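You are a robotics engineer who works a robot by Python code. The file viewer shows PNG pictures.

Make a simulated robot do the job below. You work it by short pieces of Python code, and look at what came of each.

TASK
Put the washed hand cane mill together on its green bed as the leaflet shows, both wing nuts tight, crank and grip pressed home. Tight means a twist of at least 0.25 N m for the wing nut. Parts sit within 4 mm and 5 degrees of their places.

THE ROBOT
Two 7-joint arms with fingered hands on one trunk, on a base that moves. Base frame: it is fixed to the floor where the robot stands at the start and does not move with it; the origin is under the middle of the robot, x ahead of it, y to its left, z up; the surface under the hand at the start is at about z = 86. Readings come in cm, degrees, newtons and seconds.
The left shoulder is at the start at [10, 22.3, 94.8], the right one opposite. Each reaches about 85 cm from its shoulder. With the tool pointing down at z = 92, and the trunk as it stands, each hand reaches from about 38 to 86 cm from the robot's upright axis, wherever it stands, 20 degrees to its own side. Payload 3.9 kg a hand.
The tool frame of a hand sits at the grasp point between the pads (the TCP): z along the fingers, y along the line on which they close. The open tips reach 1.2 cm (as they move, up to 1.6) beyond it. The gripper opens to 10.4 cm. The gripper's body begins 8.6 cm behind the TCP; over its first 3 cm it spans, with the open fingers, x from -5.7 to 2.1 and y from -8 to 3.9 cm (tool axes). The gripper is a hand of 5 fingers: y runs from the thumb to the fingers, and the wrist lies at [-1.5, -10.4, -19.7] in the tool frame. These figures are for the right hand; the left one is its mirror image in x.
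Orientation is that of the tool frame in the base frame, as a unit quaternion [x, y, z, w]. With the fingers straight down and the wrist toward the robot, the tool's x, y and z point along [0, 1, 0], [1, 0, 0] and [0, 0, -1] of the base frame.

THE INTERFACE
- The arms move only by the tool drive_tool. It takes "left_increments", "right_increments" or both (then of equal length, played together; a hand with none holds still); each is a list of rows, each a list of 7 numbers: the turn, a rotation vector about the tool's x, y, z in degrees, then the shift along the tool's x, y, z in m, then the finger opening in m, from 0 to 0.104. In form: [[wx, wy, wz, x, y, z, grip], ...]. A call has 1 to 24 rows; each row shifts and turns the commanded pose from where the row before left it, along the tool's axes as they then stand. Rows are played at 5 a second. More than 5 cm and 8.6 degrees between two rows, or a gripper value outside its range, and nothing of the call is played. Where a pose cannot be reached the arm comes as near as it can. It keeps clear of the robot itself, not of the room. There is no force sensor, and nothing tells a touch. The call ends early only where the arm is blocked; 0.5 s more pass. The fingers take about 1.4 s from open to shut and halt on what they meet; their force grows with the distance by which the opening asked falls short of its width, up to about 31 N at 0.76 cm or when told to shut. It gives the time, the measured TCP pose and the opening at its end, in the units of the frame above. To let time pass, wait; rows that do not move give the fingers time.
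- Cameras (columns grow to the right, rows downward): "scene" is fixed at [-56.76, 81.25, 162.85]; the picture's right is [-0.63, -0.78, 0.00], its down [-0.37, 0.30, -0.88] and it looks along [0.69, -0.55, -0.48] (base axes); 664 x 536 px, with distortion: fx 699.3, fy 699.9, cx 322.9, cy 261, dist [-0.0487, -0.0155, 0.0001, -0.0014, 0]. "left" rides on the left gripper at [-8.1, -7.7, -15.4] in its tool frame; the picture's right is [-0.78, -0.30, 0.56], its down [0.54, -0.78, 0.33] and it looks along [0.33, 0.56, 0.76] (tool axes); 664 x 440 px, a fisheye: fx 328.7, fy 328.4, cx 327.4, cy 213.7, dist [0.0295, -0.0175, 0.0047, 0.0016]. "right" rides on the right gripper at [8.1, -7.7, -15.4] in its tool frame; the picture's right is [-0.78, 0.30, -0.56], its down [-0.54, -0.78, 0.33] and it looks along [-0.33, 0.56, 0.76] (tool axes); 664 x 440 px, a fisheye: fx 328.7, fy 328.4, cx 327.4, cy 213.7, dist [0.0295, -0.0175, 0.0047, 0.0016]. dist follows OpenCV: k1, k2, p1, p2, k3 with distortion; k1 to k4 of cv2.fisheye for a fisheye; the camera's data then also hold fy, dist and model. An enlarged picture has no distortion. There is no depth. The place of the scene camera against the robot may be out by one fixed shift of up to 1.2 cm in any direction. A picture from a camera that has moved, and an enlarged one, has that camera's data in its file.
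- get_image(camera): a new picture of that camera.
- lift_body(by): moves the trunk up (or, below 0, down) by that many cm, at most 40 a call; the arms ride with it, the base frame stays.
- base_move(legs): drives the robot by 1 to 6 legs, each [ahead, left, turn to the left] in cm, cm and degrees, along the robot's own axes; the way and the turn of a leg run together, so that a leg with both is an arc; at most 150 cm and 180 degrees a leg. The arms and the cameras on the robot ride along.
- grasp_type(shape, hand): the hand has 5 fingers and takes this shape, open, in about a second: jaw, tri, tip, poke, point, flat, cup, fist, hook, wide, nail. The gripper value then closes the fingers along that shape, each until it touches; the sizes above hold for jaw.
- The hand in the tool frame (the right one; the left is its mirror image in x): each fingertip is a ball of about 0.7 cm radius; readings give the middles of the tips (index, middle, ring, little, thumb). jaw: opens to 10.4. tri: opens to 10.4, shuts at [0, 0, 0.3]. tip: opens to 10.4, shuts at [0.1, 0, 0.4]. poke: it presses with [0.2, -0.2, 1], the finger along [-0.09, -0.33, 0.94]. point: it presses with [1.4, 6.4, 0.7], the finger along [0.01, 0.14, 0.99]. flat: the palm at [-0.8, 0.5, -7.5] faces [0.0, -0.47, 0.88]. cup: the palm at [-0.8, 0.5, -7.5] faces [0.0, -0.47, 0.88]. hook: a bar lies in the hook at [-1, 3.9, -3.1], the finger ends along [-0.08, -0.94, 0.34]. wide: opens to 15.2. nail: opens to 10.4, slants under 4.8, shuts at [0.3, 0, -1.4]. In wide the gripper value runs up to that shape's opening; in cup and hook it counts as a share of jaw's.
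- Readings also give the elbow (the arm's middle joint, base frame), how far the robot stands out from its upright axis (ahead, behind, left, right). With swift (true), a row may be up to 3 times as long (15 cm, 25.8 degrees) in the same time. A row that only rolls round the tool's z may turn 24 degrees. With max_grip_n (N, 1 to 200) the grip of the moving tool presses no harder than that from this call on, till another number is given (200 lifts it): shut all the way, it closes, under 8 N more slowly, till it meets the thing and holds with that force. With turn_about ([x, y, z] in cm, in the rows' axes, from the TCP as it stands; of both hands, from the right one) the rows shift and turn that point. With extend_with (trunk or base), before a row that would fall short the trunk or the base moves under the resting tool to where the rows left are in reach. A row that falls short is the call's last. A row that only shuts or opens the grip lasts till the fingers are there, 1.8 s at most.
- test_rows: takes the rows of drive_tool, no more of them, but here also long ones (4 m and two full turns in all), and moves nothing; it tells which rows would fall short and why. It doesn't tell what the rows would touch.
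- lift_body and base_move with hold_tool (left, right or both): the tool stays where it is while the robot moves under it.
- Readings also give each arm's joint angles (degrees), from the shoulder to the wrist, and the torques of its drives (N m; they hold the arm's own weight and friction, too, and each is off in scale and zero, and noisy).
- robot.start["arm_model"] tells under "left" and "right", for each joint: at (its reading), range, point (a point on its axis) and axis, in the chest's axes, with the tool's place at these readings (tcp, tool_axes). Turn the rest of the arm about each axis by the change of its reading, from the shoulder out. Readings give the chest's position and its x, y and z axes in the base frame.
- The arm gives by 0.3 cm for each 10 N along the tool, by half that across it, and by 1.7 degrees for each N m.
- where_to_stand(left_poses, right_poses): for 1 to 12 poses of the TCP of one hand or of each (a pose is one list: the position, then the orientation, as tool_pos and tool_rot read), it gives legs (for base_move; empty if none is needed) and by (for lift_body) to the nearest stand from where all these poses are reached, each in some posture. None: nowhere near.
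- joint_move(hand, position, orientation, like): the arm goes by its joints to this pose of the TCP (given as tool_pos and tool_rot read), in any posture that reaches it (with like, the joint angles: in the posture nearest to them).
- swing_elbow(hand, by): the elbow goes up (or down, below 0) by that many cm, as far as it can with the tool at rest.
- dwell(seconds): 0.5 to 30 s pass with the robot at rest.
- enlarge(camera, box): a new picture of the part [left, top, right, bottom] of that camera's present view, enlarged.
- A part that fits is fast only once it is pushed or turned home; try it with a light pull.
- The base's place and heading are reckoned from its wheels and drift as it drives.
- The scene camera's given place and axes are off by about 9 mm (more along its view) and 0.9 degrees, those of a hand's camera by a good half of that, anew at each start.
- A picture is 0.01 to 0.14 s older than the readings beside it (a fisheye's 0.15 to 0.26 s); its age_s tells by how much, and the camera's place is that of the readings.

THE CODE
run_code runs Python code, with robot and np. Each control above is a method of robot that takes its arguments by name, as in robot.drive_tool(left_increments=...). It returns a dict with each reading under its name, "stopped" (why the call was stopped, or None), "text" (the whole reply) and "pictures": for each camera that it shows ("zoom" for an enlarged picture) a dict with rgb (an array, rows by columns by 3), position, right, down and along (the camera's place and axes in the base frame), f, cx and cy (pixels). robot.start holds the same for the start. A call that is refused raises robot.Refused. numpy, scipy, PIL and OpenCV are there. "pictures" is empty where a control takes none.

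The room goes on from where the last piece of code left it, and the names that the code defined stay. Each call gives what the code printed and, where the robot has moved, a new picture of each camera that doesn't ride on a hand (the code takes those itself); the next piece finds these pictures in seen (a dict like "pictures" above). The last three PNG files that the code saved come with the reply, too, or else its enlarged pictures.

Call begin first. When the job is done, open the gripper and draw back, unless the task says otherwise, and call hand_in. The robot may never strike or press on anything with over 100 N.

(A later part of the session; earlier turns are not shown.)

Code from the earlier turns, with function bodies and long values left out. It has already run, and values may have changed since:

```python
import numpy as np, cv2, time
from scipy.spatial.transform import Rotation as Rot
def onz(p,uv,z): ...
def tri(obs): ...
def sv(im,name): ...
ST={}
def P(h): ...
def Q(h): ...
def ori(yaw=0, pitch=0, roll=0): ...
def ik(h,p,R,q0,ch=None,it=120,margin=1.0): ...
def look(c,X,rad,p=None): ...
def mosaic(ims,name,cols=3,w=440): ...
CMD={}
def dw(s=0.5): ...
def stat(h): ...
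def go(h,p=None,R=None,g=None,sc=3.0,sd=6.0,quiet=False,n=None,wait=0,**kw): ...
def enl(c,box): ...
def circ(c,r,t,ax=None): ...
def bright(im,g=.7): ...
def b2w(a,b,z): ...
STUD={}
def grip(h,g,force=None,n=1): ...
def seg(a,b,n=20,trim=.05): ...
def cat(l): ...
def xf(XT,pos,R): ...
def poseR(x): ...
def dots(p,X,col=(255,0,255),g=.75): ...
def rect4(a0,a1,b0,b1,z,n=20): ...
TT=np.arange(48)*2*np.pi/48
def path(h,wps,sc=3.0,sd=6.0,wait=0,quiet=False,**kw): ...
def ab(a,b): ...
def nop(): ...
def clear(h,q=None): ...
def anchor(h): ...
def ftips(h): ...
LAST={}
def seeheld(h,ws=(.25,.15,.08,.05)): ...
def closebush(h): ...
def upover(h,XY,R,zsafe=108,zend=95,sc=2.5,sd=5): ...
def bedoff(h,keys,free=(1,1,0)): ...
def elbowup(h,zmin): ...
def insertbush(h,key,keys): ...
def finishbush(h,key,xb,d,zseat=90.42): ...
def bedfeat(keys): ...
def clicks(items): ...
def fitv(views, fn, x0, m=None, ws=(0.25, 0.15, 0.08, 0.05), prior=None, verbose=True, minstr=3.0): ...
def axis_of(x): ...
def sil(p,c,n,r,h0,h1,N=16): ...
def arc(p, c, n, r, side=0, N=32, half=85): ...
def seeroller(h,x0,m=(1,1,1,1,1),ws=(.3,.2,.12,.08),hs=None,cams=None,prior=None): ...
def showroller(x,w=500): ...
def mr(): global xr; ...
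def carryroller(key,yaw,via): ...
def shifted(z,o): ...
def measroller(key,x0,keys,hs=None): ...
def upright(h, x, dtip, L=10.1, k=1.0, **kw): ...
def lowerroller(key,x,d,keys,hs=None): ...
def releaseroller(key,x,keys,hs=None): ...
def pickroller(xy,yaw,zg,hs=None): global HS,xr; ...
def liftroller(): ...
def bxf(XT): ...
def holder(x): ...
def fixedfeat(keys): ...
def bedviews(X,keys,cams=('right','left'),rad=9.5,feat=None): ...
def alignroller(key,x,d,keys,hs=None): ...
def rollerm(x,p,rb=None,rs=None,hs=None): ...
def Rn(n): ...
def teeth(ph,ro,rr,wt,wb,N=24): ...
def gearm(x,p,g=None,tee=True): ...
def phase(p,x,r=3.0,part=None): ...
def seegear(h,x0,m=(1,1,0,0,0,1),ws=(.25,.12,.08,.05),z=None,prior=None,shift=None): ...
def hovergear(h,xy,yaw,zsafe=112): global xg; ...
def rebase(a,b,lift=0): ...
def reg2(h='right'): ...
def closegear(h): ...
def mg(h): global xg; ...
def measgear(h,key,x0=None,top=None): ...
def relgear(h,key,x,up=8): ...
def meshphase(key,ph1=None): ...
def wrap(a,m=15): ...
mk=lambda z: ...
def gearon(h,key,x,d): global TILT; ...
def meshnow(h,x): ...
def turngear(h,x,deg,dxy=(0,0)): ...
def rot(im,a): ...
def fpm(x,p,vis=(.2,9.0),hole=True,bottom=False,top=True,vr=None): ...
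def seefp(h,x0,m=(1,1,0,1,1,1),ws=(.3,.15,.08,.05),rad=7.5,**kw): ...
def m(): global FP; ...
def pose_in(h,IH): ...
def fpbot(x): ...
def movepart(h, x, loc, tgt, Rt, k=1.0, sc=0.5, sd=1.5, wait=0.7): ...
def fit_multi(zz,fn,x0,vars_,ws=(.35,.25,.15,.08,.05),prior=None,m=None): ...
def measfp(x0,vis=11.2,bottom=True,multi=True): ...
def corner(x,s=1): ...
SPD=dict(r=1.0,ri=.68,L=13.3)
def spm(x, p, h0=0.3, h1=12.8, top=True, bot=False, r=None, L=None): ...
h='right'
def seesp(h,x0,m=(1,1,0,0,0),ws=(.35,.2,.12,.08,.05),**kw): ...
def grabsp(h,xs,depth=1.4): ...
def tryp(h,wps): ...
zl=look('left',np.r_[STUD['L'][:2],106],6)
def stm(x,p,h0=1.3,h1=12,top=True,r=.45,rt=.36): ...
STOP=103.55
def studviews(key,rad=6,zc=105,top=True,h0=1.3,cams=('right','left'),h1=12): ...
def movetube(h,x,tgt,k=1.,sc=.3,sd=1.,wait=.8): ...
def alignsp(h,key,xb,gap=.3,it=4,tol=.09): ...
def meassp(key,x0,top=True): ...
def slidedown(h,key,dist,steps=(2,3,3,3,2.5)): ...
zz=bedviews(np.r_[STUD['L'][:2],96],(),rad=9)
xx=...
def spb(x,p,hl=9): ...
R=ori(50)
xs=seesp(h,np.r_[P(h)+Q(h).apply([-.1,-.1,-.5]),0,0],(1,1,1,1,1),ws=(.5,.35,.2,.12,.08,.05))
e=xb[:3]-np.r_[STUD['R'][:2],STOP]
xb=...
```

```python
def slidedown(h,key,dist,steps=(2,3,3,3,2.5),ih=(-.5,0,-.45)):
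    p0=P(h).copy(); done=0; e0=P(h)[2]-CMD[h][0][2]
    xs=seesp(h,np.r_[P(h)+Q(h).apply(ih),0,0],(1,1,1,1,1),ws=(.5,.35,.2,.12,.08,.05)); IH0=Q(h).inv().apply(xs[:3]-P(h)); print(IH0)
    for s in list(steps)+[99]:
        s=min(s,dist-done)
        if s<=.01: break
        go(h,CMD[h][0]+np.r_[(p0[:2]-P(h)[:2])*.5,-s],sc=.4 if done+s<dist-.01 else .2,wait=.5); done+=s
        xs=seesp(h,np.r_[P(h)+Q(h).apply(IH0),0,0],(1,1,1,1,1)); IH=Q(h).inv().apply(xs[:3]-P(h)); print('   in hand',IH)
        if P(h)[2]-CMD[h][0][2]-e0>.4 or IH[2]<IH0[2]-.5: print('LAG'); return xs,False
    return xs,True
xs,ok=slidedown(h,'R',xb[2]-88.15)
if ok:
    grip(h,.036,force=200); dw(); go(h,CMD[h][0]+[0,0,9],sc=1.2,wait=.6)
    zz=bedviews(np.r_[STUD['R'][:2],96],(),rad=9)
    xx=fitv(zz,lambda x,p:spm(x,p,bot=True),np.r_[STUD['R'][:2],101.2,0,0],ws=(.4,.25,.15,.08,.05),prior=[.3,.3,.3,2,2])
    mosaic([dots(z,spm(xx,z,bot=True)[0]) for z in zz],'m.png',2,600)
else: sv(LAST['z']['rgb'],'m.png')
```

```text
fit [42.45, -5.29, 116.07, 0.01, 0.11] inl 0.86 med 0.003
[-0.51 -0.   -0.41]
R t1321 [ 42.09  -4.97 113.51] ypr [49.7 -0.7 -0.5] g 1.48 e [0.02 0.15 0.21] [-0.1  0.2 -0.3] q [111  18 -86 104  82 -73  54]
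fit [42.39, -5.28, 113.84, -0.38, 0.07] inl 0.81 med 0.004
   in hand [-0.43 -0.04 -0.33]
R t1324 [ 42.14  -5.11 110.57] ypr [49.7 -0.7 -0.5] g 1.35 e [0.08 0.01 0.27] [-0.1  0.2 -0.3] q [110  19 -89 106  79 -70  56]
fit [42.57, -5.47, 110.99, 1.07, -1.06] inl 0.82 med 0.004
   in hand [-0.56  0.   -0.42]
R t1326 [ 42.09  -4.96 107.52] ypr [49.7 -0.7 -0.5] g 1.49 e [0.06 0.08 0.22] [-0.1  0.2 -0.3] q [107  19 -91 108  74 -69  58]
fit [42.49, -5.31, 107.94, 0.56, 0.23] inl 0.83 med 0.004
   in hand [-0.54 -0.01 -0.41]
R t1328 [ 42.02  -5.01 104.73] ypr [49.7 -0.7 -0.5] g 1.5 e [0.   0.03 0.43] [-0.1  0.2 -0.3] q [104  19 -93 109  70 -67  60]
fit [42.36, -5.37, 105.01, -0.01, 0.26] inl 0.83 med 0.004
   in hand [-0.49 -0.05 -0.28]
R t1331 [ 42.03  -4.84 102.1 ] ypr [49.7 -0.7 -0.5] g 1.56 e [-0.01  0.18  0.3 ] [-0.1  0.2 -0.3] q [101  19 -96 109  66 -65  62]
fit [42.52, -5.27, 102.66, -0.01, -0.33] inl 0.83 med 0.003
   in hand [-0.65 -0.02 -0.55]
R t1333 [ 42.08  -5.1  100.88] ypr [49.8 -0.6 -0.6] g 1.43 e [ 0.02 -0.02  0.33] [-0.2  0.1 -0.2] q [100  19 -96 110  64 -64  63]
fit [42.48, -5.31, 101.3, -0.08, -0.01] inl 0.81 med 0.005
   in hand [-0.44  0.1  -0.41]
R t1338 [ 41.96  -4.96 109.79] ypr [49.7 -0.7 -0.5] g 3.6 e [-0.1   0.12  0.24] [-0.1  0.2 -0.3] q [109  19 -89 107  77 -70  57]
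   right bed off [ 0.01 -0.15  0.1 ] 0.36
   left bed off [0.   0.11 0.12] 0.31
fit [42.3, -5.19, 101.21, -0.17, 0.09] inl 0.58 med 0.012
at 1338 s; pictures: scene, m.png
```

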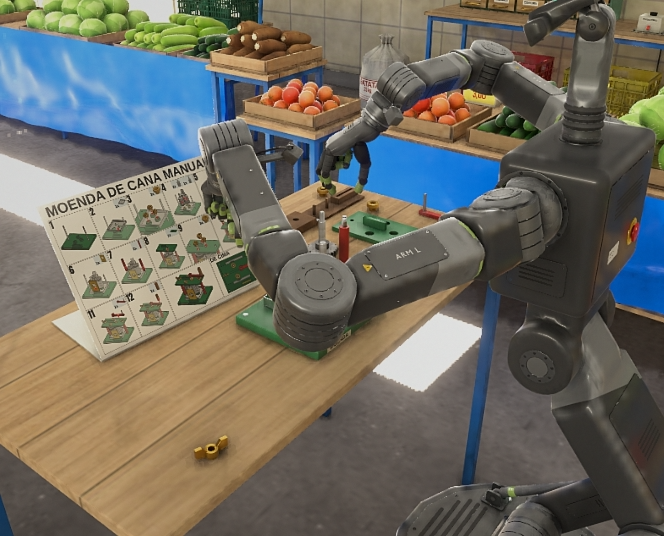

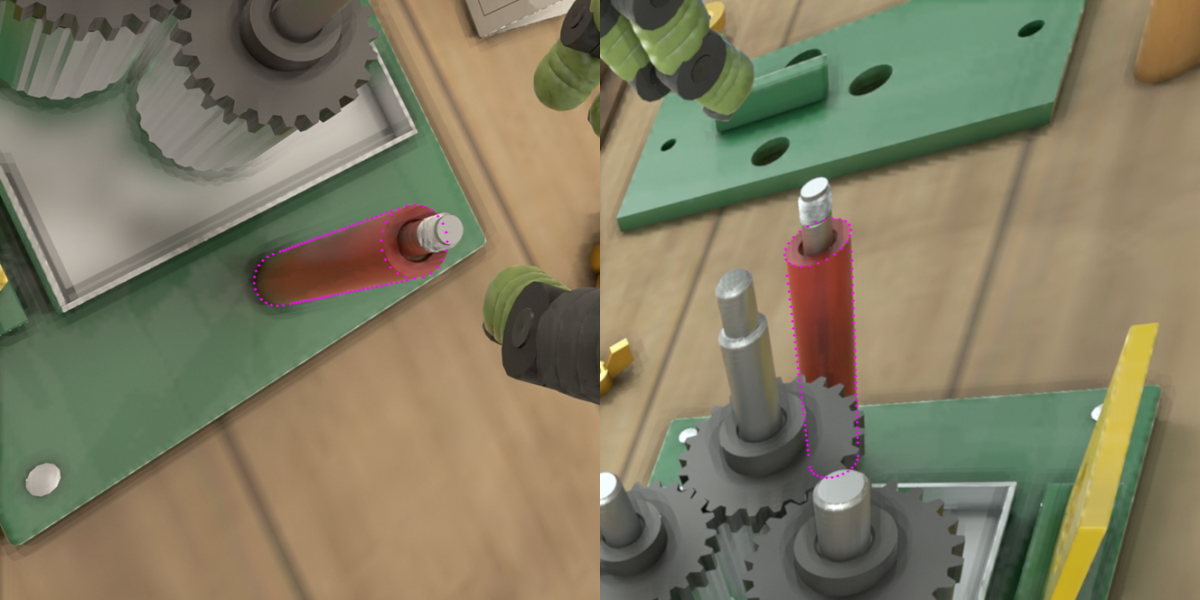

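```python
TV=[]; TC=np.array([56,-30,87.5])
path(h,[(np.r_[CMD[h][0][:2],111],ori(50))])
for p,y in [(np.r_[ab(45,-36),106],50),(np.r_[ab(52,-52),104],14),(np.r_[ab(47,-52),104],75)]:
    path(h,[(p+[0,0,3],ori(y)),(p,ori(y))],wait=.6); TV.append(look(h,TC,14))
TV.append(look('left',TC,14))
mosaic([bright(z['rgb']) for z in TV if z],'m.png',2,664)
```

```text
R t1338 [ 42.09  -5.1  111.38] ypr [49.8 -0.3 -0.1] g 3.6 e [ 0.03 -0.02  0.38] [-0.3  0.1 -0.2] q [110  19 -88 106  79 -71  56]
R t1342 [ 52.27 -24.23 106.15] ypr [49.8 -0.1 -0.1] g 3.6 e [-0.13 -0.24  0.15] [-0.1 -0.1 -0.2] q [101  52 -90 110  83 -61  26]
R t1346 [ 63.32 -37.89 104.35] ypr [14.  -0.  -0.3] g 3.6 e [ 0.24 -0.08  0.35] [-0.3 -0.   0. ] q [ 99  59 -91  98  70 -67  42]
R t1350 [ 58.11 -39.15 104.23] ypr [74.7 -0.1 -0.2] g 3.6 e [-0.11 -0.12  0.23] [-0.1 -0.2 -0.3] q [ 94  63 -83  87 113 -69 -40]
at 1350 s; pictures: scene, m.png
```

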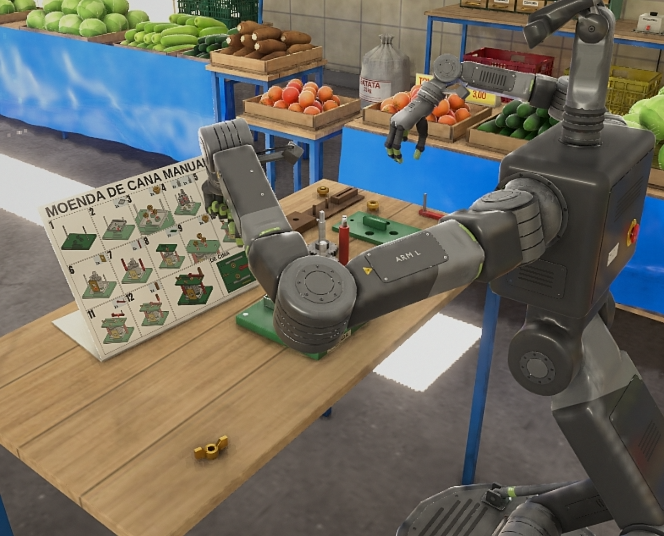

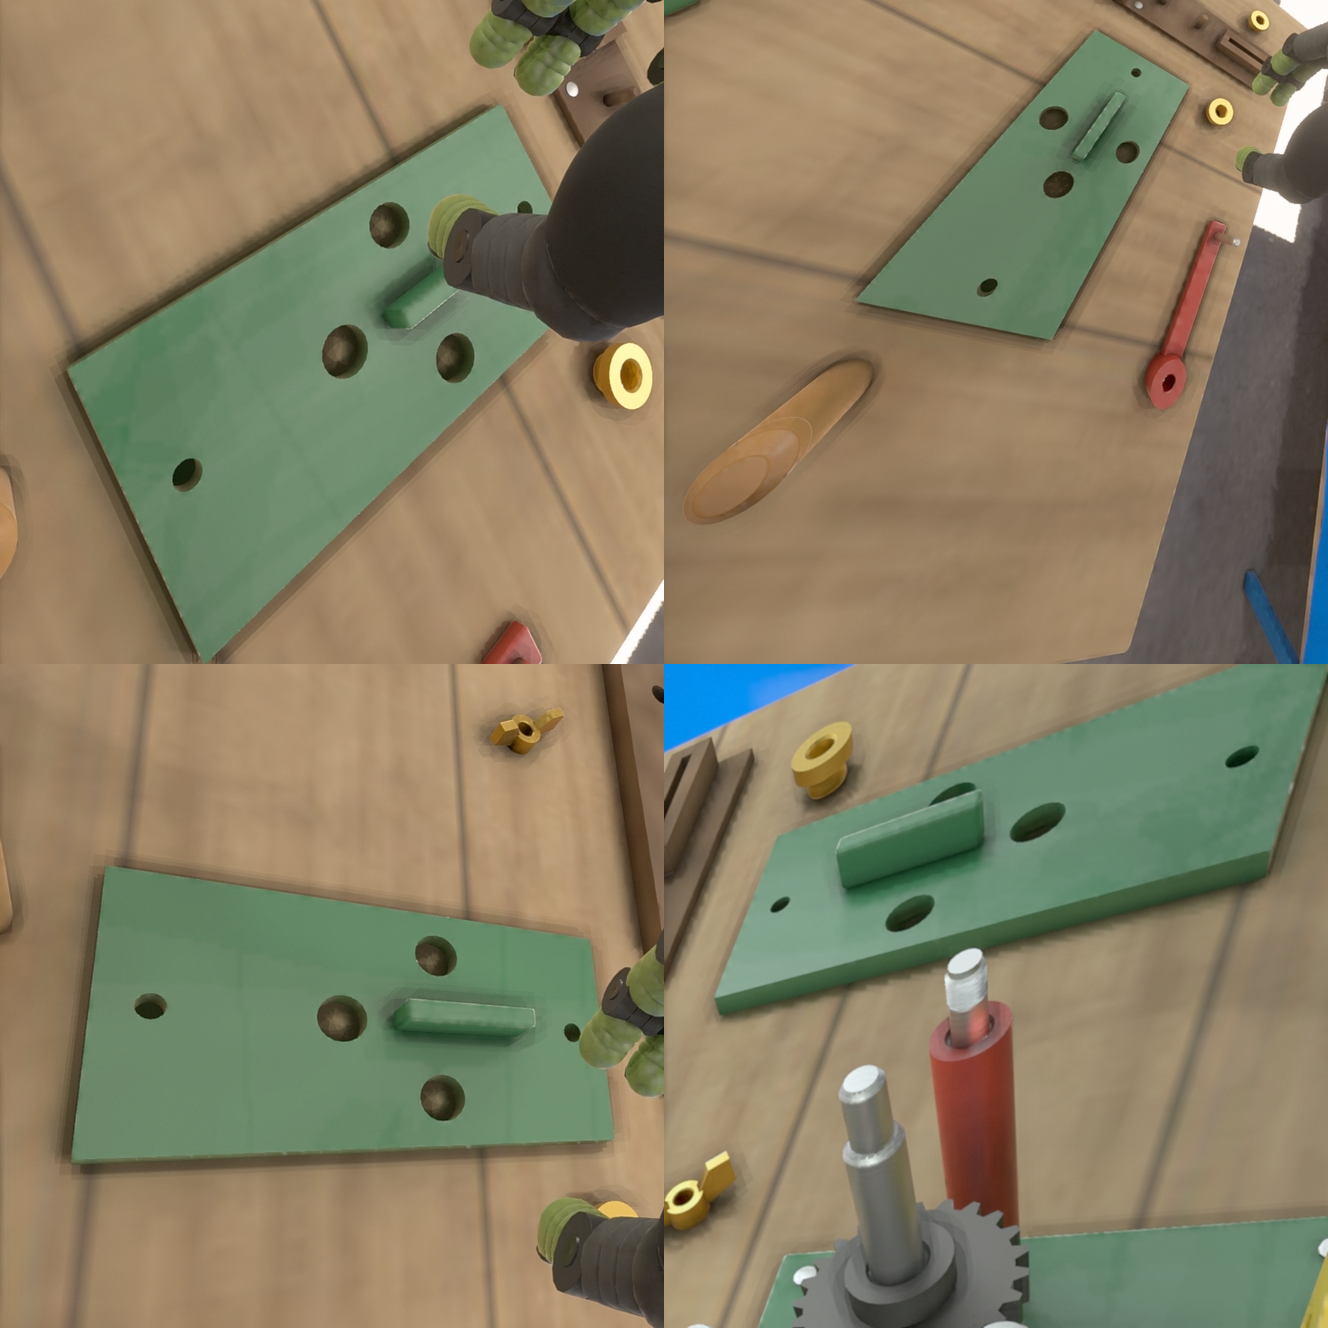

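```python
T={}
for nm,a,b in [('A',(106,203),(603,186)),('B',(588,275),(52,336)),('sn',(150,342),(577,92)),('sf',(572,368),(116,241)),('ap',(342,354),(373,157)),('lf',(436,292),(246,249)),('rn',(408,335),(313,141)),('rf',(533,345),(175,188))]:
    X,e=tri([(TV[2],a),(TV[3],b)]); T[nm]=X; print(nm,X,e)
for nm,a in [('C',(612,476)),('D',(73,496)),('rt',(443,434))]: T[nm]=onz(TV[2],a,87.2); print(nm,T[nm])
c=(T['sn']+T['sf'])/2; u=T['sf']-T['sn']; ang=np.degrees(np.arctan2(u[1],u[0])); print(c,ang,np.linalg.norm(u))
Rp=Rot.from_euler('z',ang-90,degrees=True)
for k in T: print(k,Rp.inv().apply(T[k]-c))
nop()
```

```text
A [ 43.53 -28.09  86.93] [0.115, 0.115]
B [ 66.7 -22.2  86.9] [0.21, 0.21]
sn [ 46.89 -33.41  86.98] [0.151, 0.151]
sf [ 66.31 -28.49  87.02] [0.188, 0.188]
ap [ 54.18 -31.58  87.03] [0.169, 0.169]
lf [ 57.83 -26.85  87.  ] [0.191, 0.191]
rn [ 56.38 -30.56  89.04] [0.208, 0.208]
rf [ 62.66 -29.    89.1 ] [0.258, 0.258]
C [ 69.68 -33.9   87.2 ]
D [ 46.66 -39.72  87.2 ]
rt [ 59.8  -34.03  87.2 ]
[ 56.6  -30.95  87.  ] 14.215917433154715 20.0304553800026
A [ -5.98 -11.96  -0.07]
B [-6.   11.94 -0.1 ]
sn [ -0.   -10.02  -0.02]
sf [-0.   10.02  0.02]
ap [ 0.02 -2.5   0.03]
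lf [-3.67  2.2  -0.  ]
rn [-0.43 -0.12  2.04]
rf [-0.4   6.36  2.09]
C [ 6.08 11.96  0.2 ]
D [  6.07 -11.79   0.2 ]
rt [3.78 2.35 0.2 ]
at 1350 s; pictures: n.png
```

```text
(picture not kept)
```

```python
TPD=dict(A=6.,B=12.,T=1.1,rs=.57,rh=1.12,rw=.45,v0=-.1,v1=6.4,rz=2.05)
TPH={'L':(0,10),'R':(0,-10),'drive':(0,-2.5),'far':(3.7,2.2),'near':(-3.7,2.2)}
def tpm(x,p,ridge=True,side=True,holes=True,d=None):
    d=dict(TPD,**(d or {})); R=poseR(x); c=R.inv().apply(np.asarray(p['position'])-x[:3]); A,B,T_=d['A'],d['B'],d['T']
    L=[seg([s*A,-B,0],[s*A,B,0],40) for s in(-1,1)]+[seg([-A,s*B,0],[A,s*B,0],20) for s in (-1,1)]
    if side:
        for s in(-1,1):
            if s*c[0]>A+2: L.append(seg([s*A,-B,-T_],[s*A,B,-T_],40))
            if s*c[1]>B+2: L.append(seg([-A,s*B,-T_],[A,s*B,-T_],20))
    if holes:
        for k,(u,v) in TPH.items(): L.append(circ([u,v,0],d['rs'] if k in 'LR' else d['rh'],TT[::3]))
    if ridge: L.append(rect4(-d['rw'],d['rw'],d['v0'],d['v1'],d['rz'],10))
    return xf(cat(L),x[:3],R)
keys=['A','B','T','rs','rh','rw','v0','v1','rz']
for vs in ([TV[2]],[TV[0],TV[1],TV[2]],[TV[3]]):
    x=fitv(vs,lambda x,p:tpm(x,p),np.r_[56.6,-30.95,87.1,-75.8,0,0],(1,1,1,1,0,0),ws=(.5,.3,.15,.08),prior=[.5,.5,.3,2,1,1])
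    x=fitv(vs,lambda x,p:tpm(x,p,d=dict(zip(keys,x[6:]))),np.r_[x,[TPD[k] for k in keys]],ws=(.2,.12,.08,.05),prior=[.3,.3,.2,1,.5,.5,.1,.1,.15,.1,.1,.1,.2,.2,.2]); LAST['x%d'%len(vs)+str(id(vs[0])%7)]=x
    if len(vs)==1 and vs[0] is TV[2]: x2=x.copy()
x3=x
mosaic([dots(TV[2],tpm(x2,TV[2],d=dict(zip(keys,x2[6:])))[0]),dots(TV[3],tpm(x3,TV[3],d=dict(zip(keys,x3[6:])))[0])],'m.png',2,664)
for db in (0,-6,-10,-14):
    s=np.r_[ab(0,db),0]; G=np.r_[ab(48.7,-43.8),0]
    wp=[(np.r_[ab(48,-48),104]+s,ori(0)),(G+[0,0,100]+s,ori(-76)),(G+[0,0,88.5]+s,ori(-76)),(G+[0,0,110]+s,ori(-76)),(np.r_[ab(44,-32),111]+s,ori(14)),(b2w(.84,1.3,111)+s,ori(14)),(b2w(.84,1.3,103)+s,ori(14))]
    print(db,tryp(h,wp))
```

```text
fit [56.74, -30.95, 87.18, -75.78, 0.0, 0.0] inl 0.65 med 0.009
fit [56.74, -30.96, 87.19, -75.75, 0.04, -0.09, 6.0, 12.0, 0.96, 0.54, 1.12, 0.56, 0.03, 6.61, 1.91] inl 0.83 med 0.005
fit [56.7, -30.99, 87.26, -75.69, 0.0, 0.0] inl 0.34 med 0.026
fit [56.71, -30.98, 87.26, -75.74, -0.36, -0.14, 6.0, 11.96, 0.97, 0.54, 1.12, 0.39, -0.12, 6.39, 2.29] inl 0.43 med 0.011
fit [56.4, -30.88, 87.03, -75.78, 0.0, 0.0] inl 0.57 med 0.011
fit [56.37, -30.84, 87.07, -75.69, 0.27, 0.06, 6.03, 11.98, 1.24, 0.53, 1.11, 0.59, -0.04, 6.52, 2.09] inl 0.79 med 0.005
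0 every row is in reach
-6 every row is in reach
-10 every row is in reach
-14 every row is in reach
at 1350 s; pictures: scene, m.png
```

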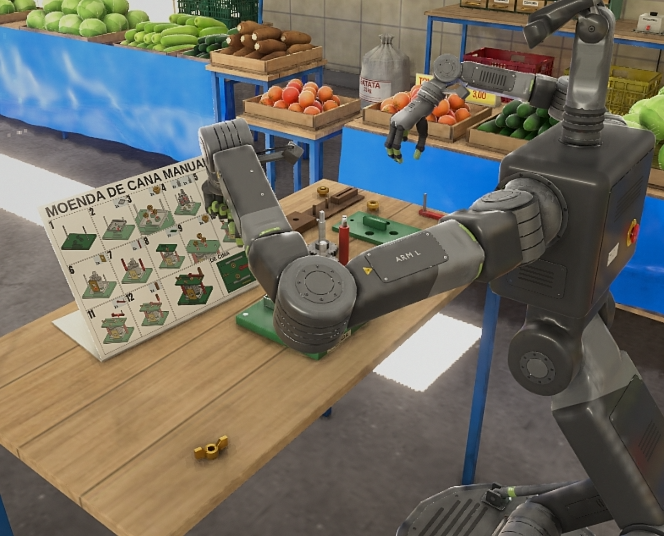

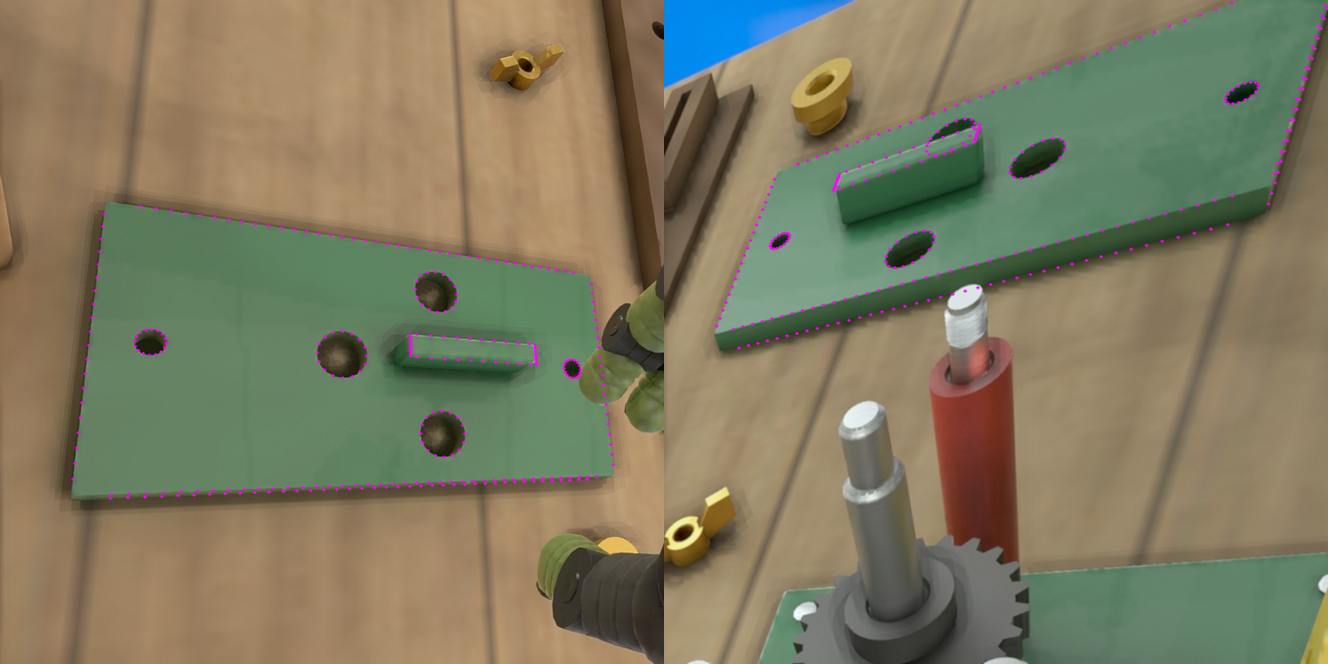

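```python
TPD.update(A=6.,B=12.,T=1.12,rs=.54,rh=1.12,rw=.55,v0=0.,v1=6.55,rz=1.98)
TP=np.r_[56.7,-30.96,87.15,-75.75,0,0]; GV=np.array([0,1.6,0])
for z in (103.6,110): print(np.round(ik(h,b2w(.84,1.6,z),ori(14),np.array([105,-5,-90,109,67,-97,109.]),it=120)[0]))
grip(h,.03,force=200); R=ori(-75.75); G=TP[:3]+poseR(TP).apply(GV)
path(h,[(np.r_[ab(48,-48),104],ori(0)),(np.r_[G[:2],102],R),(np.r_[G[:2],92],R)],wait=.6); print(clear(h))
def seetp(h,x0,m=(1,1,0,1,0,0),ws=(.4,.25,.15,.08,.05),shift=None,**kw):
    z=look(h,x0[:3]+poseR(x0).apply([0,4,0]),10); 
    if shift is not None: z=shifted(z,shift)
    LAST['z']=z
    return fitv([z],lambda x,p:tpm(x,p,**kw),x0,m,ws=ws,prior=[.4,.4,.3,2,2,2])
TP=seetp(h,TP); print(Q(h).inv().apply(TP[:3]+poseR(TP).apply(GV)-P(h))); sv(dots(LAST['z'],tpm(TP,LAST['z'])[0]),'m.png')
```

```text
[107. -11. -96.  85.  69. -86.  97.]
[116. -11. -95.  82.  78. -86.  93.]
R t1360 [ 58.26 -30.76  92.17] ypr [-75.9   0.1  -0. ] g 2.67 e [ 0.01 -0.19  0.17] [-0.1 -0.  -0.1] q [ 101   23 -118   82   82  -98  146]
({'L': [34.5, 35.1, 40.9], 'R': [16.0, 16.6, 21.6]}, 'elbow z 123')
fit [56.46, -30.99, 87.15, -76.25, 0.0, 0.0] inl 0.21 med 0.031
[-0.2  -0.22  5.02]
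at 1360 s; pictures: scene, m.png
```

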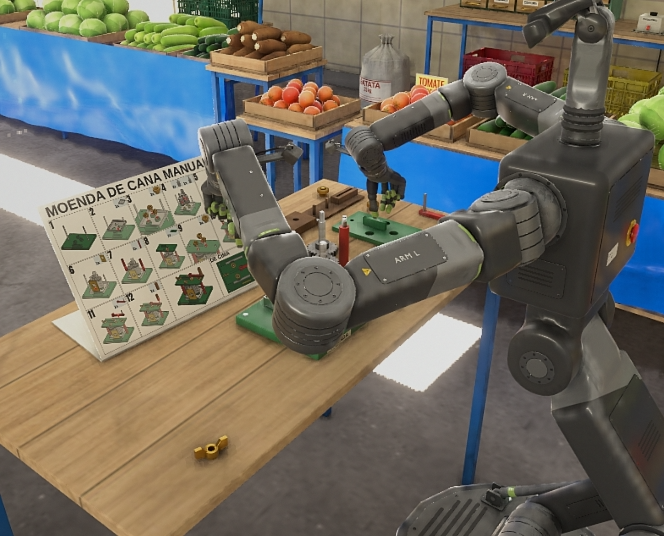

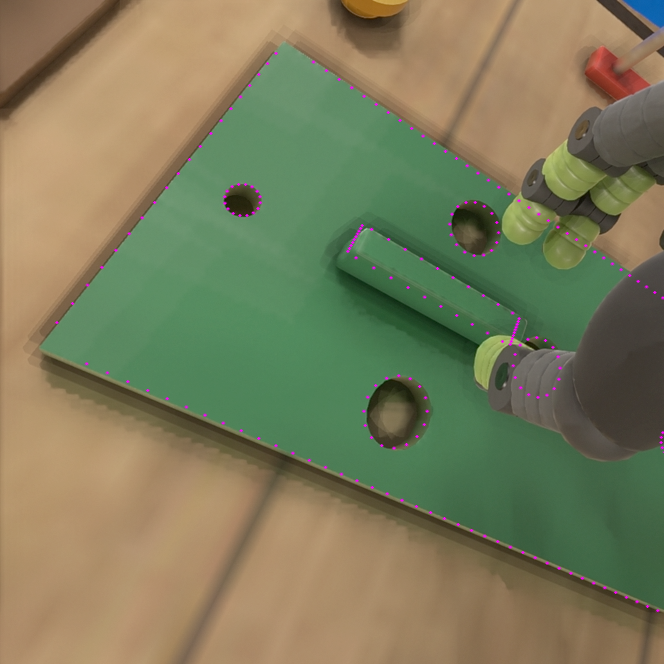

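```python
TP=seetp(h,TP,(1,1,1,1,1,1))
def gpt(x): return x[:3]+poseR(x).apply(GV)
e=gpt(TP)-P(h); print(Q(h).inv().apply(e))
go(h,CMD[h][0]+e+[0,0,2.6],sc=.6,wait=.6); TP=seetp(h,TP,(1,1,1,1,1,1)); e=gpt(TP)-P(h); print(Q(h).inv().apply(e))
go(h,CMD[h][0]+e*[.7,.7,1]+[0,0,1.45],sc=.3,wait=.6); TP=seetp(h,TP,(1,1,1,1,1,1)); e=gpt(TP)-P(h); print(Q(h).inv().apply(e))
sv(dots(LAST['z'],tpm(TP,LAST['z'])[0]),'m.png')
```

```text
fit [56.41, -30.9, 87.51, -75.78, -0.02, 0.03] inl 0.52 med 0.003
[-0.22 -0.33  4.66]
R t1362 [ 57.89 -30.48  90.07] ypr [-75.9   0.1  -0. ] g 2.67 e [-0.06 -0.17  0.13] [-0.1 -0.  -0.1] q [  99   23 -118   82   80  -97  147]
Traceback (most recent call last):
  File "code180", line 4, in <module>
    go(h,CMD[h][0]+e+[0,0,2.6],sc=.6,wait=.6); TP=seetp(h,TP,(1,1,1,1,1,1)); e=gpt(TP)-P(h); print(Q(h).inv().apply(e))
                                                  ~~~~~^^^^^^^^^^^^^^^^^^^^
  File "code179", line 10, in seetp
    return fitv([z],lambda x,p:tpm(x,p,**kw),x0,m,ws=ws,prior=[.4,.4,.3,2,2,2])
IndexError: boolean index did not match indexed array along axis 0; size of axis is 280 but size of corresponding boolean axis is 240
at 1362 s; pictures: scene, 2738_zoom.png, 2742_zoom.png
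```

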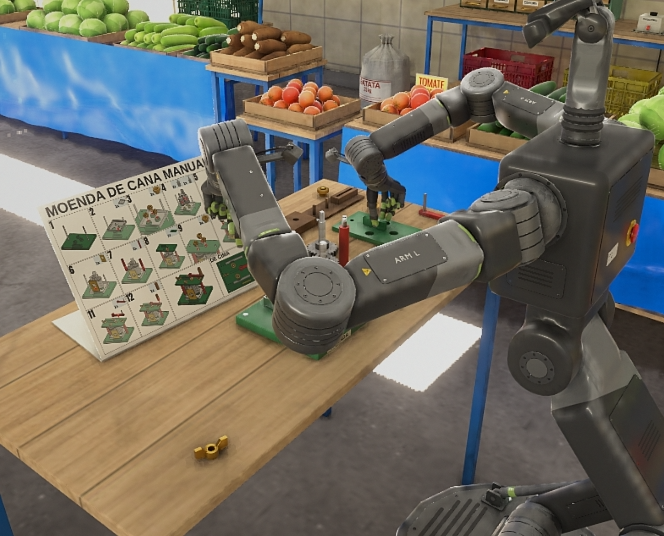

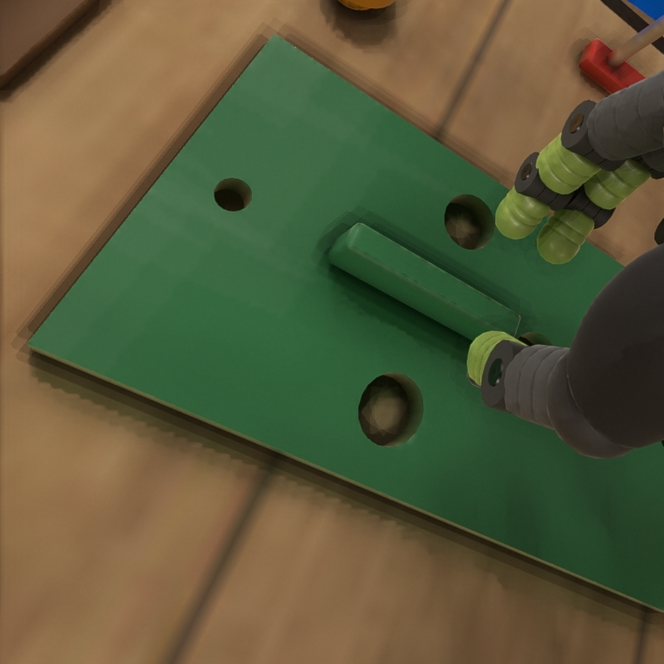

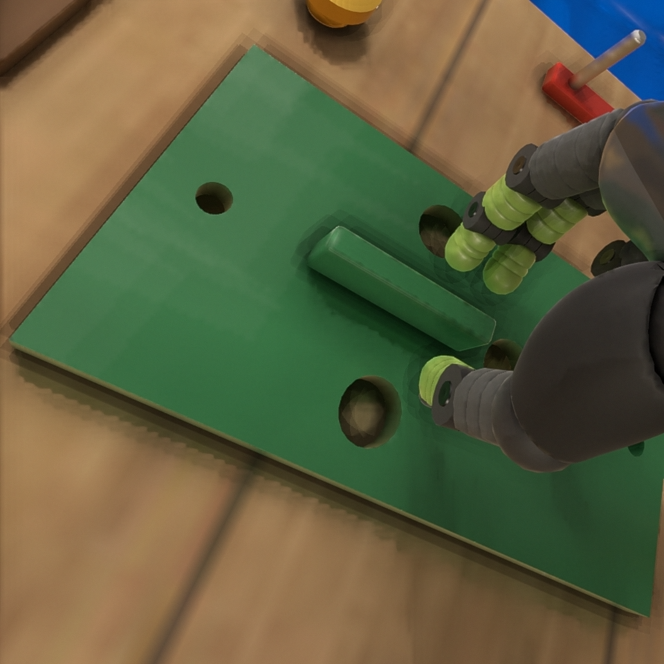

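```python
def tpm(x,p,ridge=True,side=True,holes=True,d=None,xv=None):
    d=dict(TPD,**(d or {})); R=poseR(x); xv=x if xv is None else xv; c=poseR(xv).inv().apply(np.asarray(p['position'])-xv[:3]); A,B,T_=d['A'],d['B'],d['T']
    L=[seg([s*A,-B,0],[s*A,B,0],40) for s in(-1,1)]+[seg([-A,s*B,0],[A,s*B,0],20) for s in (-1,1)]
    if side:
        for s in(-1,1):
            if s*c[0]>9.5: L.append(seg([s*A,-B,-T_],[s*A,B,-T_],40))
            if s*c[1]>15.5: L.append(seg([-A,s*B,-T_],[A,s*B,-T_],20))
    if holes:
        for k,(u,v) in TPH.items(): L.append(circ([u,v,0],d['rs'] if k in 'LR' else d['rh'],TT[::3]))
    if ridge: L.append(rect4(-d['rw'],d['rw'],d['v0'],d['v1'],d['rz'],10))
    return xf(cat(L),x[:3],R)
def seetp(h,x0,m=(1,1,1,1,1,1),ws=(.4,.25,.15,.08,.05),shift=None,**kw):
    z=look(h,x0[:3]+poseR(x0).apply([0,4,0]),10); 
    if shift is not None: z=shifted(z,shift)
    LAST['z']=z; x0=np.array(x0)
    return fitv([z],lambda x,p:tpm(x,p,xv=x0,ridge=False,**kw),x0,m,ws=ws,prior=[.4,.4,.3,2,2,2])
TP=seetp(h,TP); e=gpt(TP)-P(h); print(Q(h).inv().apply(e))
go(h,CMD[h][0]+e*[.7,.7,1]+[0,0,1.45],sc=.3,wait=.6); TP=seetp(h,TP); e=gpt(TP)-P(h); print(Q(h).inv().apply(e))
sv(dots(LAST['z'],tpm(TP,LAST['z'])[0]),'m.png')
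```

```text
fit [56.51, -30.78, 87.26, -75.73, -0.46, 0.07] inl 0.52 med 0.004
[ 0.19 -0.06  2.81]
R t1364 [ 58.07 -30.21  88.94] ypr [-75.9   0.1  -0. ] g 2.67 e [0.   0.04 0.36] [-0.1 -0.  -0.1] q [  98   22 -118   80   80  -96  147]
fit [56.48, -30.85, 87.29, -75.64, -0.8, -0.05] inl 0.55 med 0.004
[-0.11  0.22  1.65]
at 1364 s; pictures: scene, m.png
```

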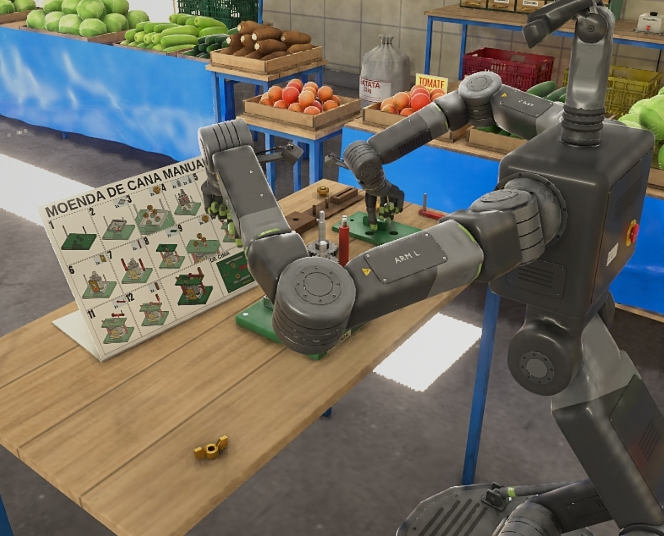

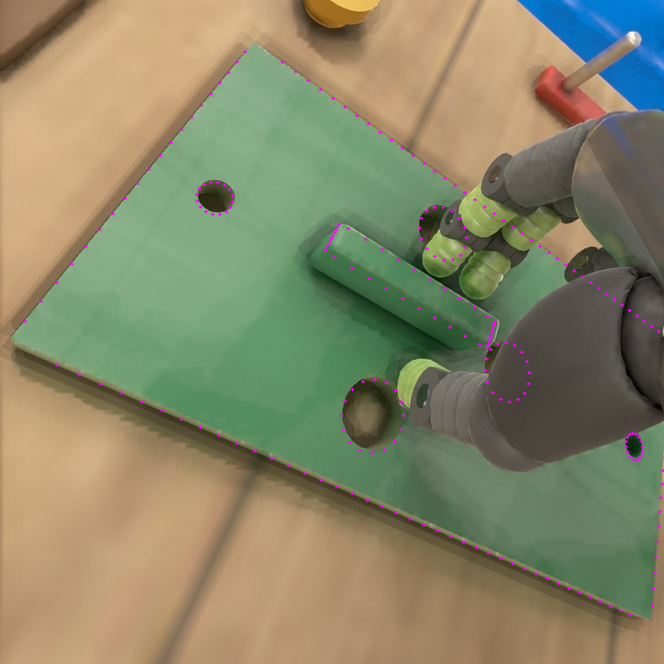

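```python
def tpm(x,p,ridge=True,side=True,holes=True,d=None,xv=None):
    d=dict(TPD,**(d or {})); R=poseR(x); xv=x if xv is None else xv; c=poseR(xv).inv().apply(np.asarray(p['position'])-xv[:3]); A,B,T_=d['A'],d['B'],d['T']; L=[]
    for s in(-1,1):
        if s*c[0]>A+.3: L.append(seg([s*A,-B,-T_],[s*A,B,-T_],40))
        if not A+.3<s*c[0]<A+5: L.append(seg([s*A,-B,0],[s*A,B,0],40))
        if s*c[1]>B+.3: L.append(seg([-A,s*B,-T_],[A,s*B,-T_],20))
        if not B+.3<s*c[1]<B+5: L.append(seg([-A,s*B,0],[A,s*B,0],20))
    if holes:
        for k,(u,v) in TPH.items(): L.append(circ([u,v,0],d['rs'] if k in 'LR' else d['rh'],TT[::3]))
    if ridge: L.append(rect4(-d['rw'],d['rw'],d['v0'],d['v1'],d['rz'],10))
    return xf(cat(L),x[:3],R)
TP=seetp(h,TP); e=gpt(TP)-P(h); print(Q(h).inv().apply(e))
go(h,CMD[h][0]+e*[.6,.6,1]+[0,0,1.42],sc=.2,wait=.6); TP=seetp(h,TP); e=gpt(TP)-P(h); print(Q(h).inv().apply(e))
grip(h,.008,force=5); dw(); grip(h,.003,force=18); dw(); print(ST[h+'_grip_width'],ftips(h))
TP=seetp(h,TP); print(Q(h).inv().apply(gpt(TP)-P(h))); tq0=np.array(ST[h+'_joint torques'])
go(h,CMD[h][0]+[0,0,1.2],sc=.25,wait=.7); TP=seetp(h,TP+[0,0,1,0,0,0],ws=(.6,.4,.25,.15,.08,.05)); print(Q(h).inv().apply(gpt(TP)-P(h)),ftips(h),np.array(ST[h+'_joint torques'])-tq0)
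mosaic([dots(LAST['z'],tpm(TP,LAST['z'])[0]),look('left',TP[:3],14)['rgb']],'m.png',2,664)
```

```text
fit [56.51, -30.95, 87.23, -75.64, -0.08, -0.1] inl 0.70 med 0.003
[-0.1   0.33  1.71]
R t1365 [ 58.11 -30.49  88.6 ] ypr [-75.9   0.1  -0. ] g 2.67 e [ 0.05 -0.03  0.31] [-0.1 -0.  -0.1] q [  97   22 -118   80   79  -96  147]
fit [56.55, -30.94, 87.2, -75.71, -0.05, -0.06] inl 0.73 med 0.003
[-0.02  0.05  1.4 ]
0.62 [[0.87, 1.06, 0.4], [-0.88, 1.06, 0.31], [0.01, -1.01, 0.27]]
fit [56.57, -30.93, 87.19, -75.7, -0.05, -0.06] inl 0.74 med 0.003
[-0.    0.02  1.38]
R t1370 [ 58.12 -30.49  90.36] ypr [-75.9   0.1   0.1] g 0.64 e [ 0.06 -0.03  0.87] [-0.1 -0.1 -0.1] q [  99   23 -118   81   80  -98  147]
fit [56.44, -31.02, 87.53, -75.22, -0.05, 0.2] inl 0.76 med 0.003
[-0.17  0.08  2.83] [[0.82, 0.54, 0.15], [-0.85, 0.79, 0.27], [-0.04, -0.36, 0.08]] [-2.05  0.58 -0.93  0.13  0.41  0.01 -0.07]
at 1370 s; pictures: scene, m.png
```

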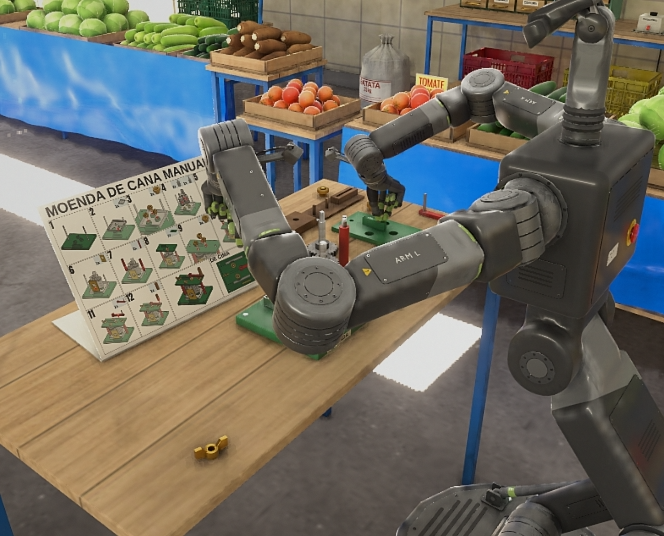

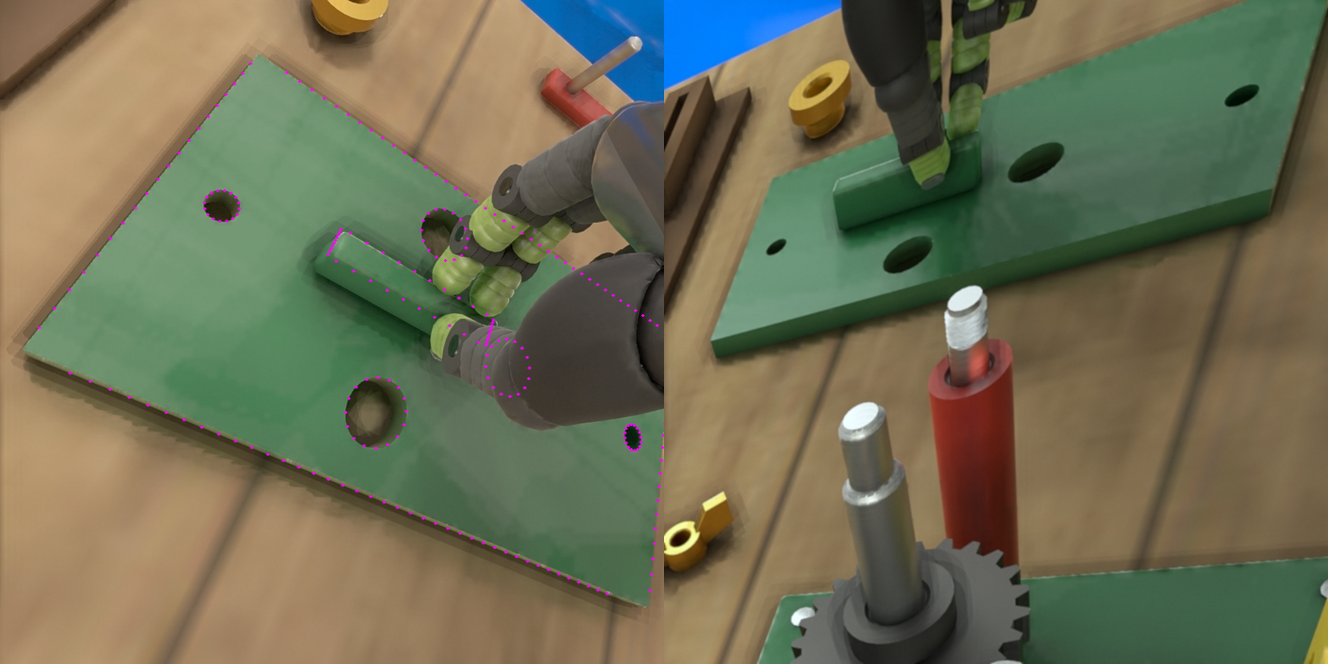

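```python
grip(h,.028,force=200); dw(); stat(h)
TP=seetp(h,TP); e=gpt(TP)-P(h); print(Q(h).inv().apply(e))
go(h,CMD[h][0]+e+[0,0,1.55],ori(TP[3]),sc=.3,wait=.6); TP=seetp(h,TP); e=gpt(TP)-P(h); print(Q(h).inv().apply(e))
go(h,CMD[h][0]+e*[.6,.6,1]+[0,0,1.25],sc=.15,wait=.6); TP=seetp(h,TP); e=gpt(TP)-P(h); print(Q(h).inv().apply(e),ftips(h))
def tq(h,n=3):
    a=[]
    for i in range(n): dw(); a.append(ST[h+'_joint torques'])
    return np.mean(a,0).round(2)
t0=tq(h); print(t0)
grip(h,.008,force=6); dw(); print(ST[h+'_grip_width'],ftips(h)); stat(h)
grip(h,.0,force=28); dw(); print(ST[h+'_grip_width'],ftips(h)); stat(h)
TP=seetp(h,TP); print(Q(h).inv().apply(gpt(TP)-P(h)),tq(h)-t0)
zl=look('left',gpt(TP)+[0,0,1],5); mosaic([dots(LAST['z'],tpm(TP,LAST['z'])[0]),zl['rgb']],'m.png',2,664)
```

```text
R t1372 [ 58.06 -30.4   89.69] ypr [-75.9  -0.    0. ] g 2.71 e [-0.    0.06  0.2 ] [ 0.   0.  -0.1] q [  98   23 -118   81   80  -97  147]
fit [56.5, -30.75, 87.17, -75.19, 0.17, -0.06] inl 0.71 med 0.004
[-0.   -0.05  2.52]
R t1374 [ 58.03 -30.45  88.77] ypr [-75.3   0.2  -0. ] g 2.71 e [-0.02 -0.04  0.25] [-0.2 -0.  -0.1] q [  97   22 -118   81   79  -96  147]
fit [56.55, -30.87, 87.13, -75.11, -0.02, -0.09] inl 0.73 med 0.003
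[0.06 0.03 1.65]
R t1376 [ 58.14 -30.52  88.42] ypr [-75.3   0.2  -0. ] g 2.7 e [ 0.05 -0.1   0.3 ] [-0.2 -0.  -0.1] q [  97   22 -118   80   79  -96  147]
fit [56.55, -30.91, 87.22, -75.19, 0.06, 0.0] inl 0.72 med 0.003
[-0.04 -0.03  1.2 ] [[0.91, 2.14, 0.39], [-0.91, 2.08, 0.45], [0.05, -2.2, 0.26]]
[19.1  -1.19  5.63 -0.86 -0.43 -0.41  0.  ]
0.63 [[0.88, 1.04, 0.42], [-0.84, 0.97, 0.4], [0.06, -1.34, 0.28]]
R t1379 [ 58.14 -30.56  88.45] ypr [-75.4   0.2  -0. ] g 0.63 e [ 0.05 -0.14  0.33] [-0.2 -0.  -0.2] q [  97   22 -118   80   79  -96  147]
0.4 [[0.71, 0.76, 0.38], [-0.79, 0.8, 0.31], [0.09, -1.0, 0.24]]
R t1380 [ 58.09 -30.61  88.44] ypr [-75.2   0.2  -0. ] g 0.4 e [ 0.   -0.19  0.32] [-0.2 -0.   0. ] q [  97   22 -118   80   79  -96  147]
fit [56.33, -30.94, 87.2, -75.42, -0.02, -0.12] inl 0.75 med 0.002
[-0.19 -0.13  1.25] [0.68 0.29 0.1  0.05 0.01 0.04 0.04]
Traceback (most recent call last):
  File "code183", line 13, in <module>
    zl=look('left',gpt(TP)+[0,0,1],5); mosaic([dots(LAST['z'],tpm(TP,LAST['z'])[0]),zl['rgb']],'m.png',2,664)
                                                                                    ~~^^^^^^^
TypeError: 'NoneType' object is not subscriptable
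at 1382 s; pictures: scene, 2777_zoom.png, 2781_zoom.png, 2790_zoom.png
```

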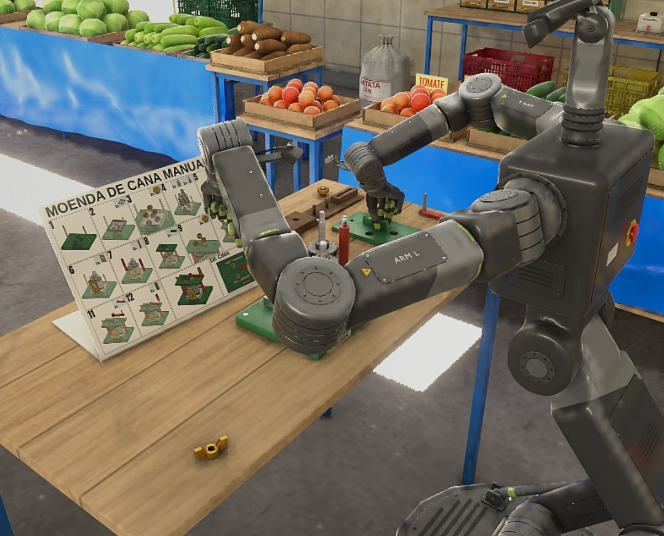

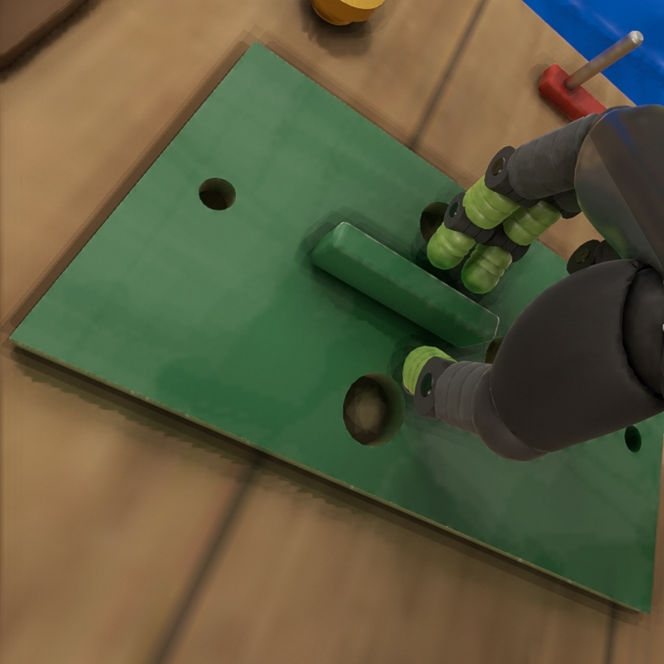

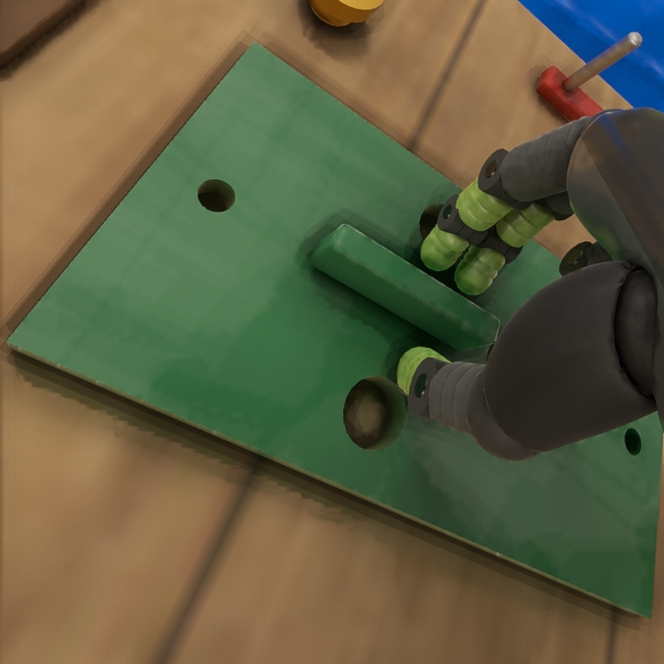

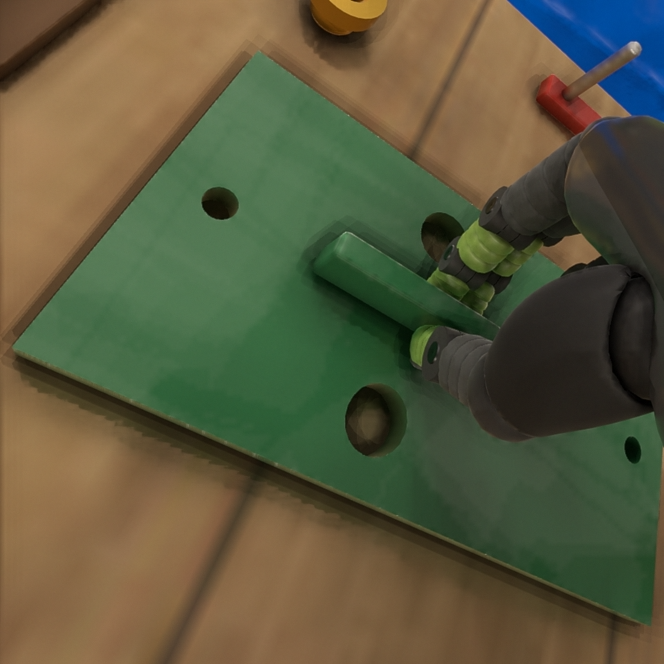

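```python
for i in range(3):
    go(h,CMD[h][0]+[0,0,.3],sc=.1,wait=.5); TP=seetp(h,TP+[0,0,.15,0,0,0]); ih=Q(h).inv().apply(gpt(TP)-P(h)); print(ih,ftips(h),np.array(ST[h+'_joint torques'])-t0)
    if ih[2]>1.65: break
mosaic([dots(LAST['z'],tpm(TP,LAST['z'])[0]),look('left',TP[:3],14)['rgb']],'m.png',2,664)
```

```text
R t1383 [ 58.11 -30.51  88.5 ] ypr [-75.3   0.3  -0. ] g 0.38 e [ 0.02 -0.09  0.08] [-0.3 -0.  -0.1] q [  97   22 -118   80   79  -96  147]
fit [56.46, -30.89, 87.21, -75.47, 0.02, -0.01] inl 0.74 med 0.003
[-0.09 -0.05  1.29] [[0.84, 0.79, 0.39], [-0.97, 0.82, 0.4], [-0.16, -1.04, 0.2]] [ 4.35 -0.18  1.85 -0.64 -0.45 -0.57  0.1 ]
R t1385 [ 58.1  -30.51  88.76] ypr [-75.3   0.2   0.1] g 0.38 e [ 0.01 -0.09  0.04] [-0.2 -0.1 -0.1] q [  97   22 -118   80   79  -96  147]
fit [56.47, -30.77, 87.46, -75.92, 0.09, 1.2] inl 0.76 med 0.003
[-0.05 -0.15  1.27] [[0.84, 0.79, 0.39], [-0.97, 0.82, 0.4], [-0.16, -1.04, 0.2]] [ 4.72  0.12  1.89 -0.7  -0.53 -0.62  0.05]
R t1386 [ 58.22 -30.52  89.31] ypr [-75.3   0.2  -0. ] g 0.36 e [ 0.13 -0.1   0.29] [-0.2 -0.  -0.1] q [  98   22 -118   81   79  -96  147]
fit [56.49, -30.94, 87.88, -76.0, 0.54, 3.23] inl 0.77 med 0.003
[-0.18 -0.01  1.34] [[0.84, 0.79, 0.39], [-0.97, 0.82, 0.4], [-0.05, -1.04, 0.21]] [ 4.33  0.6   1.65 -0.56 -0.48 -0.7   0.05]
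at 1386 s; pictures: scene, m.png
```

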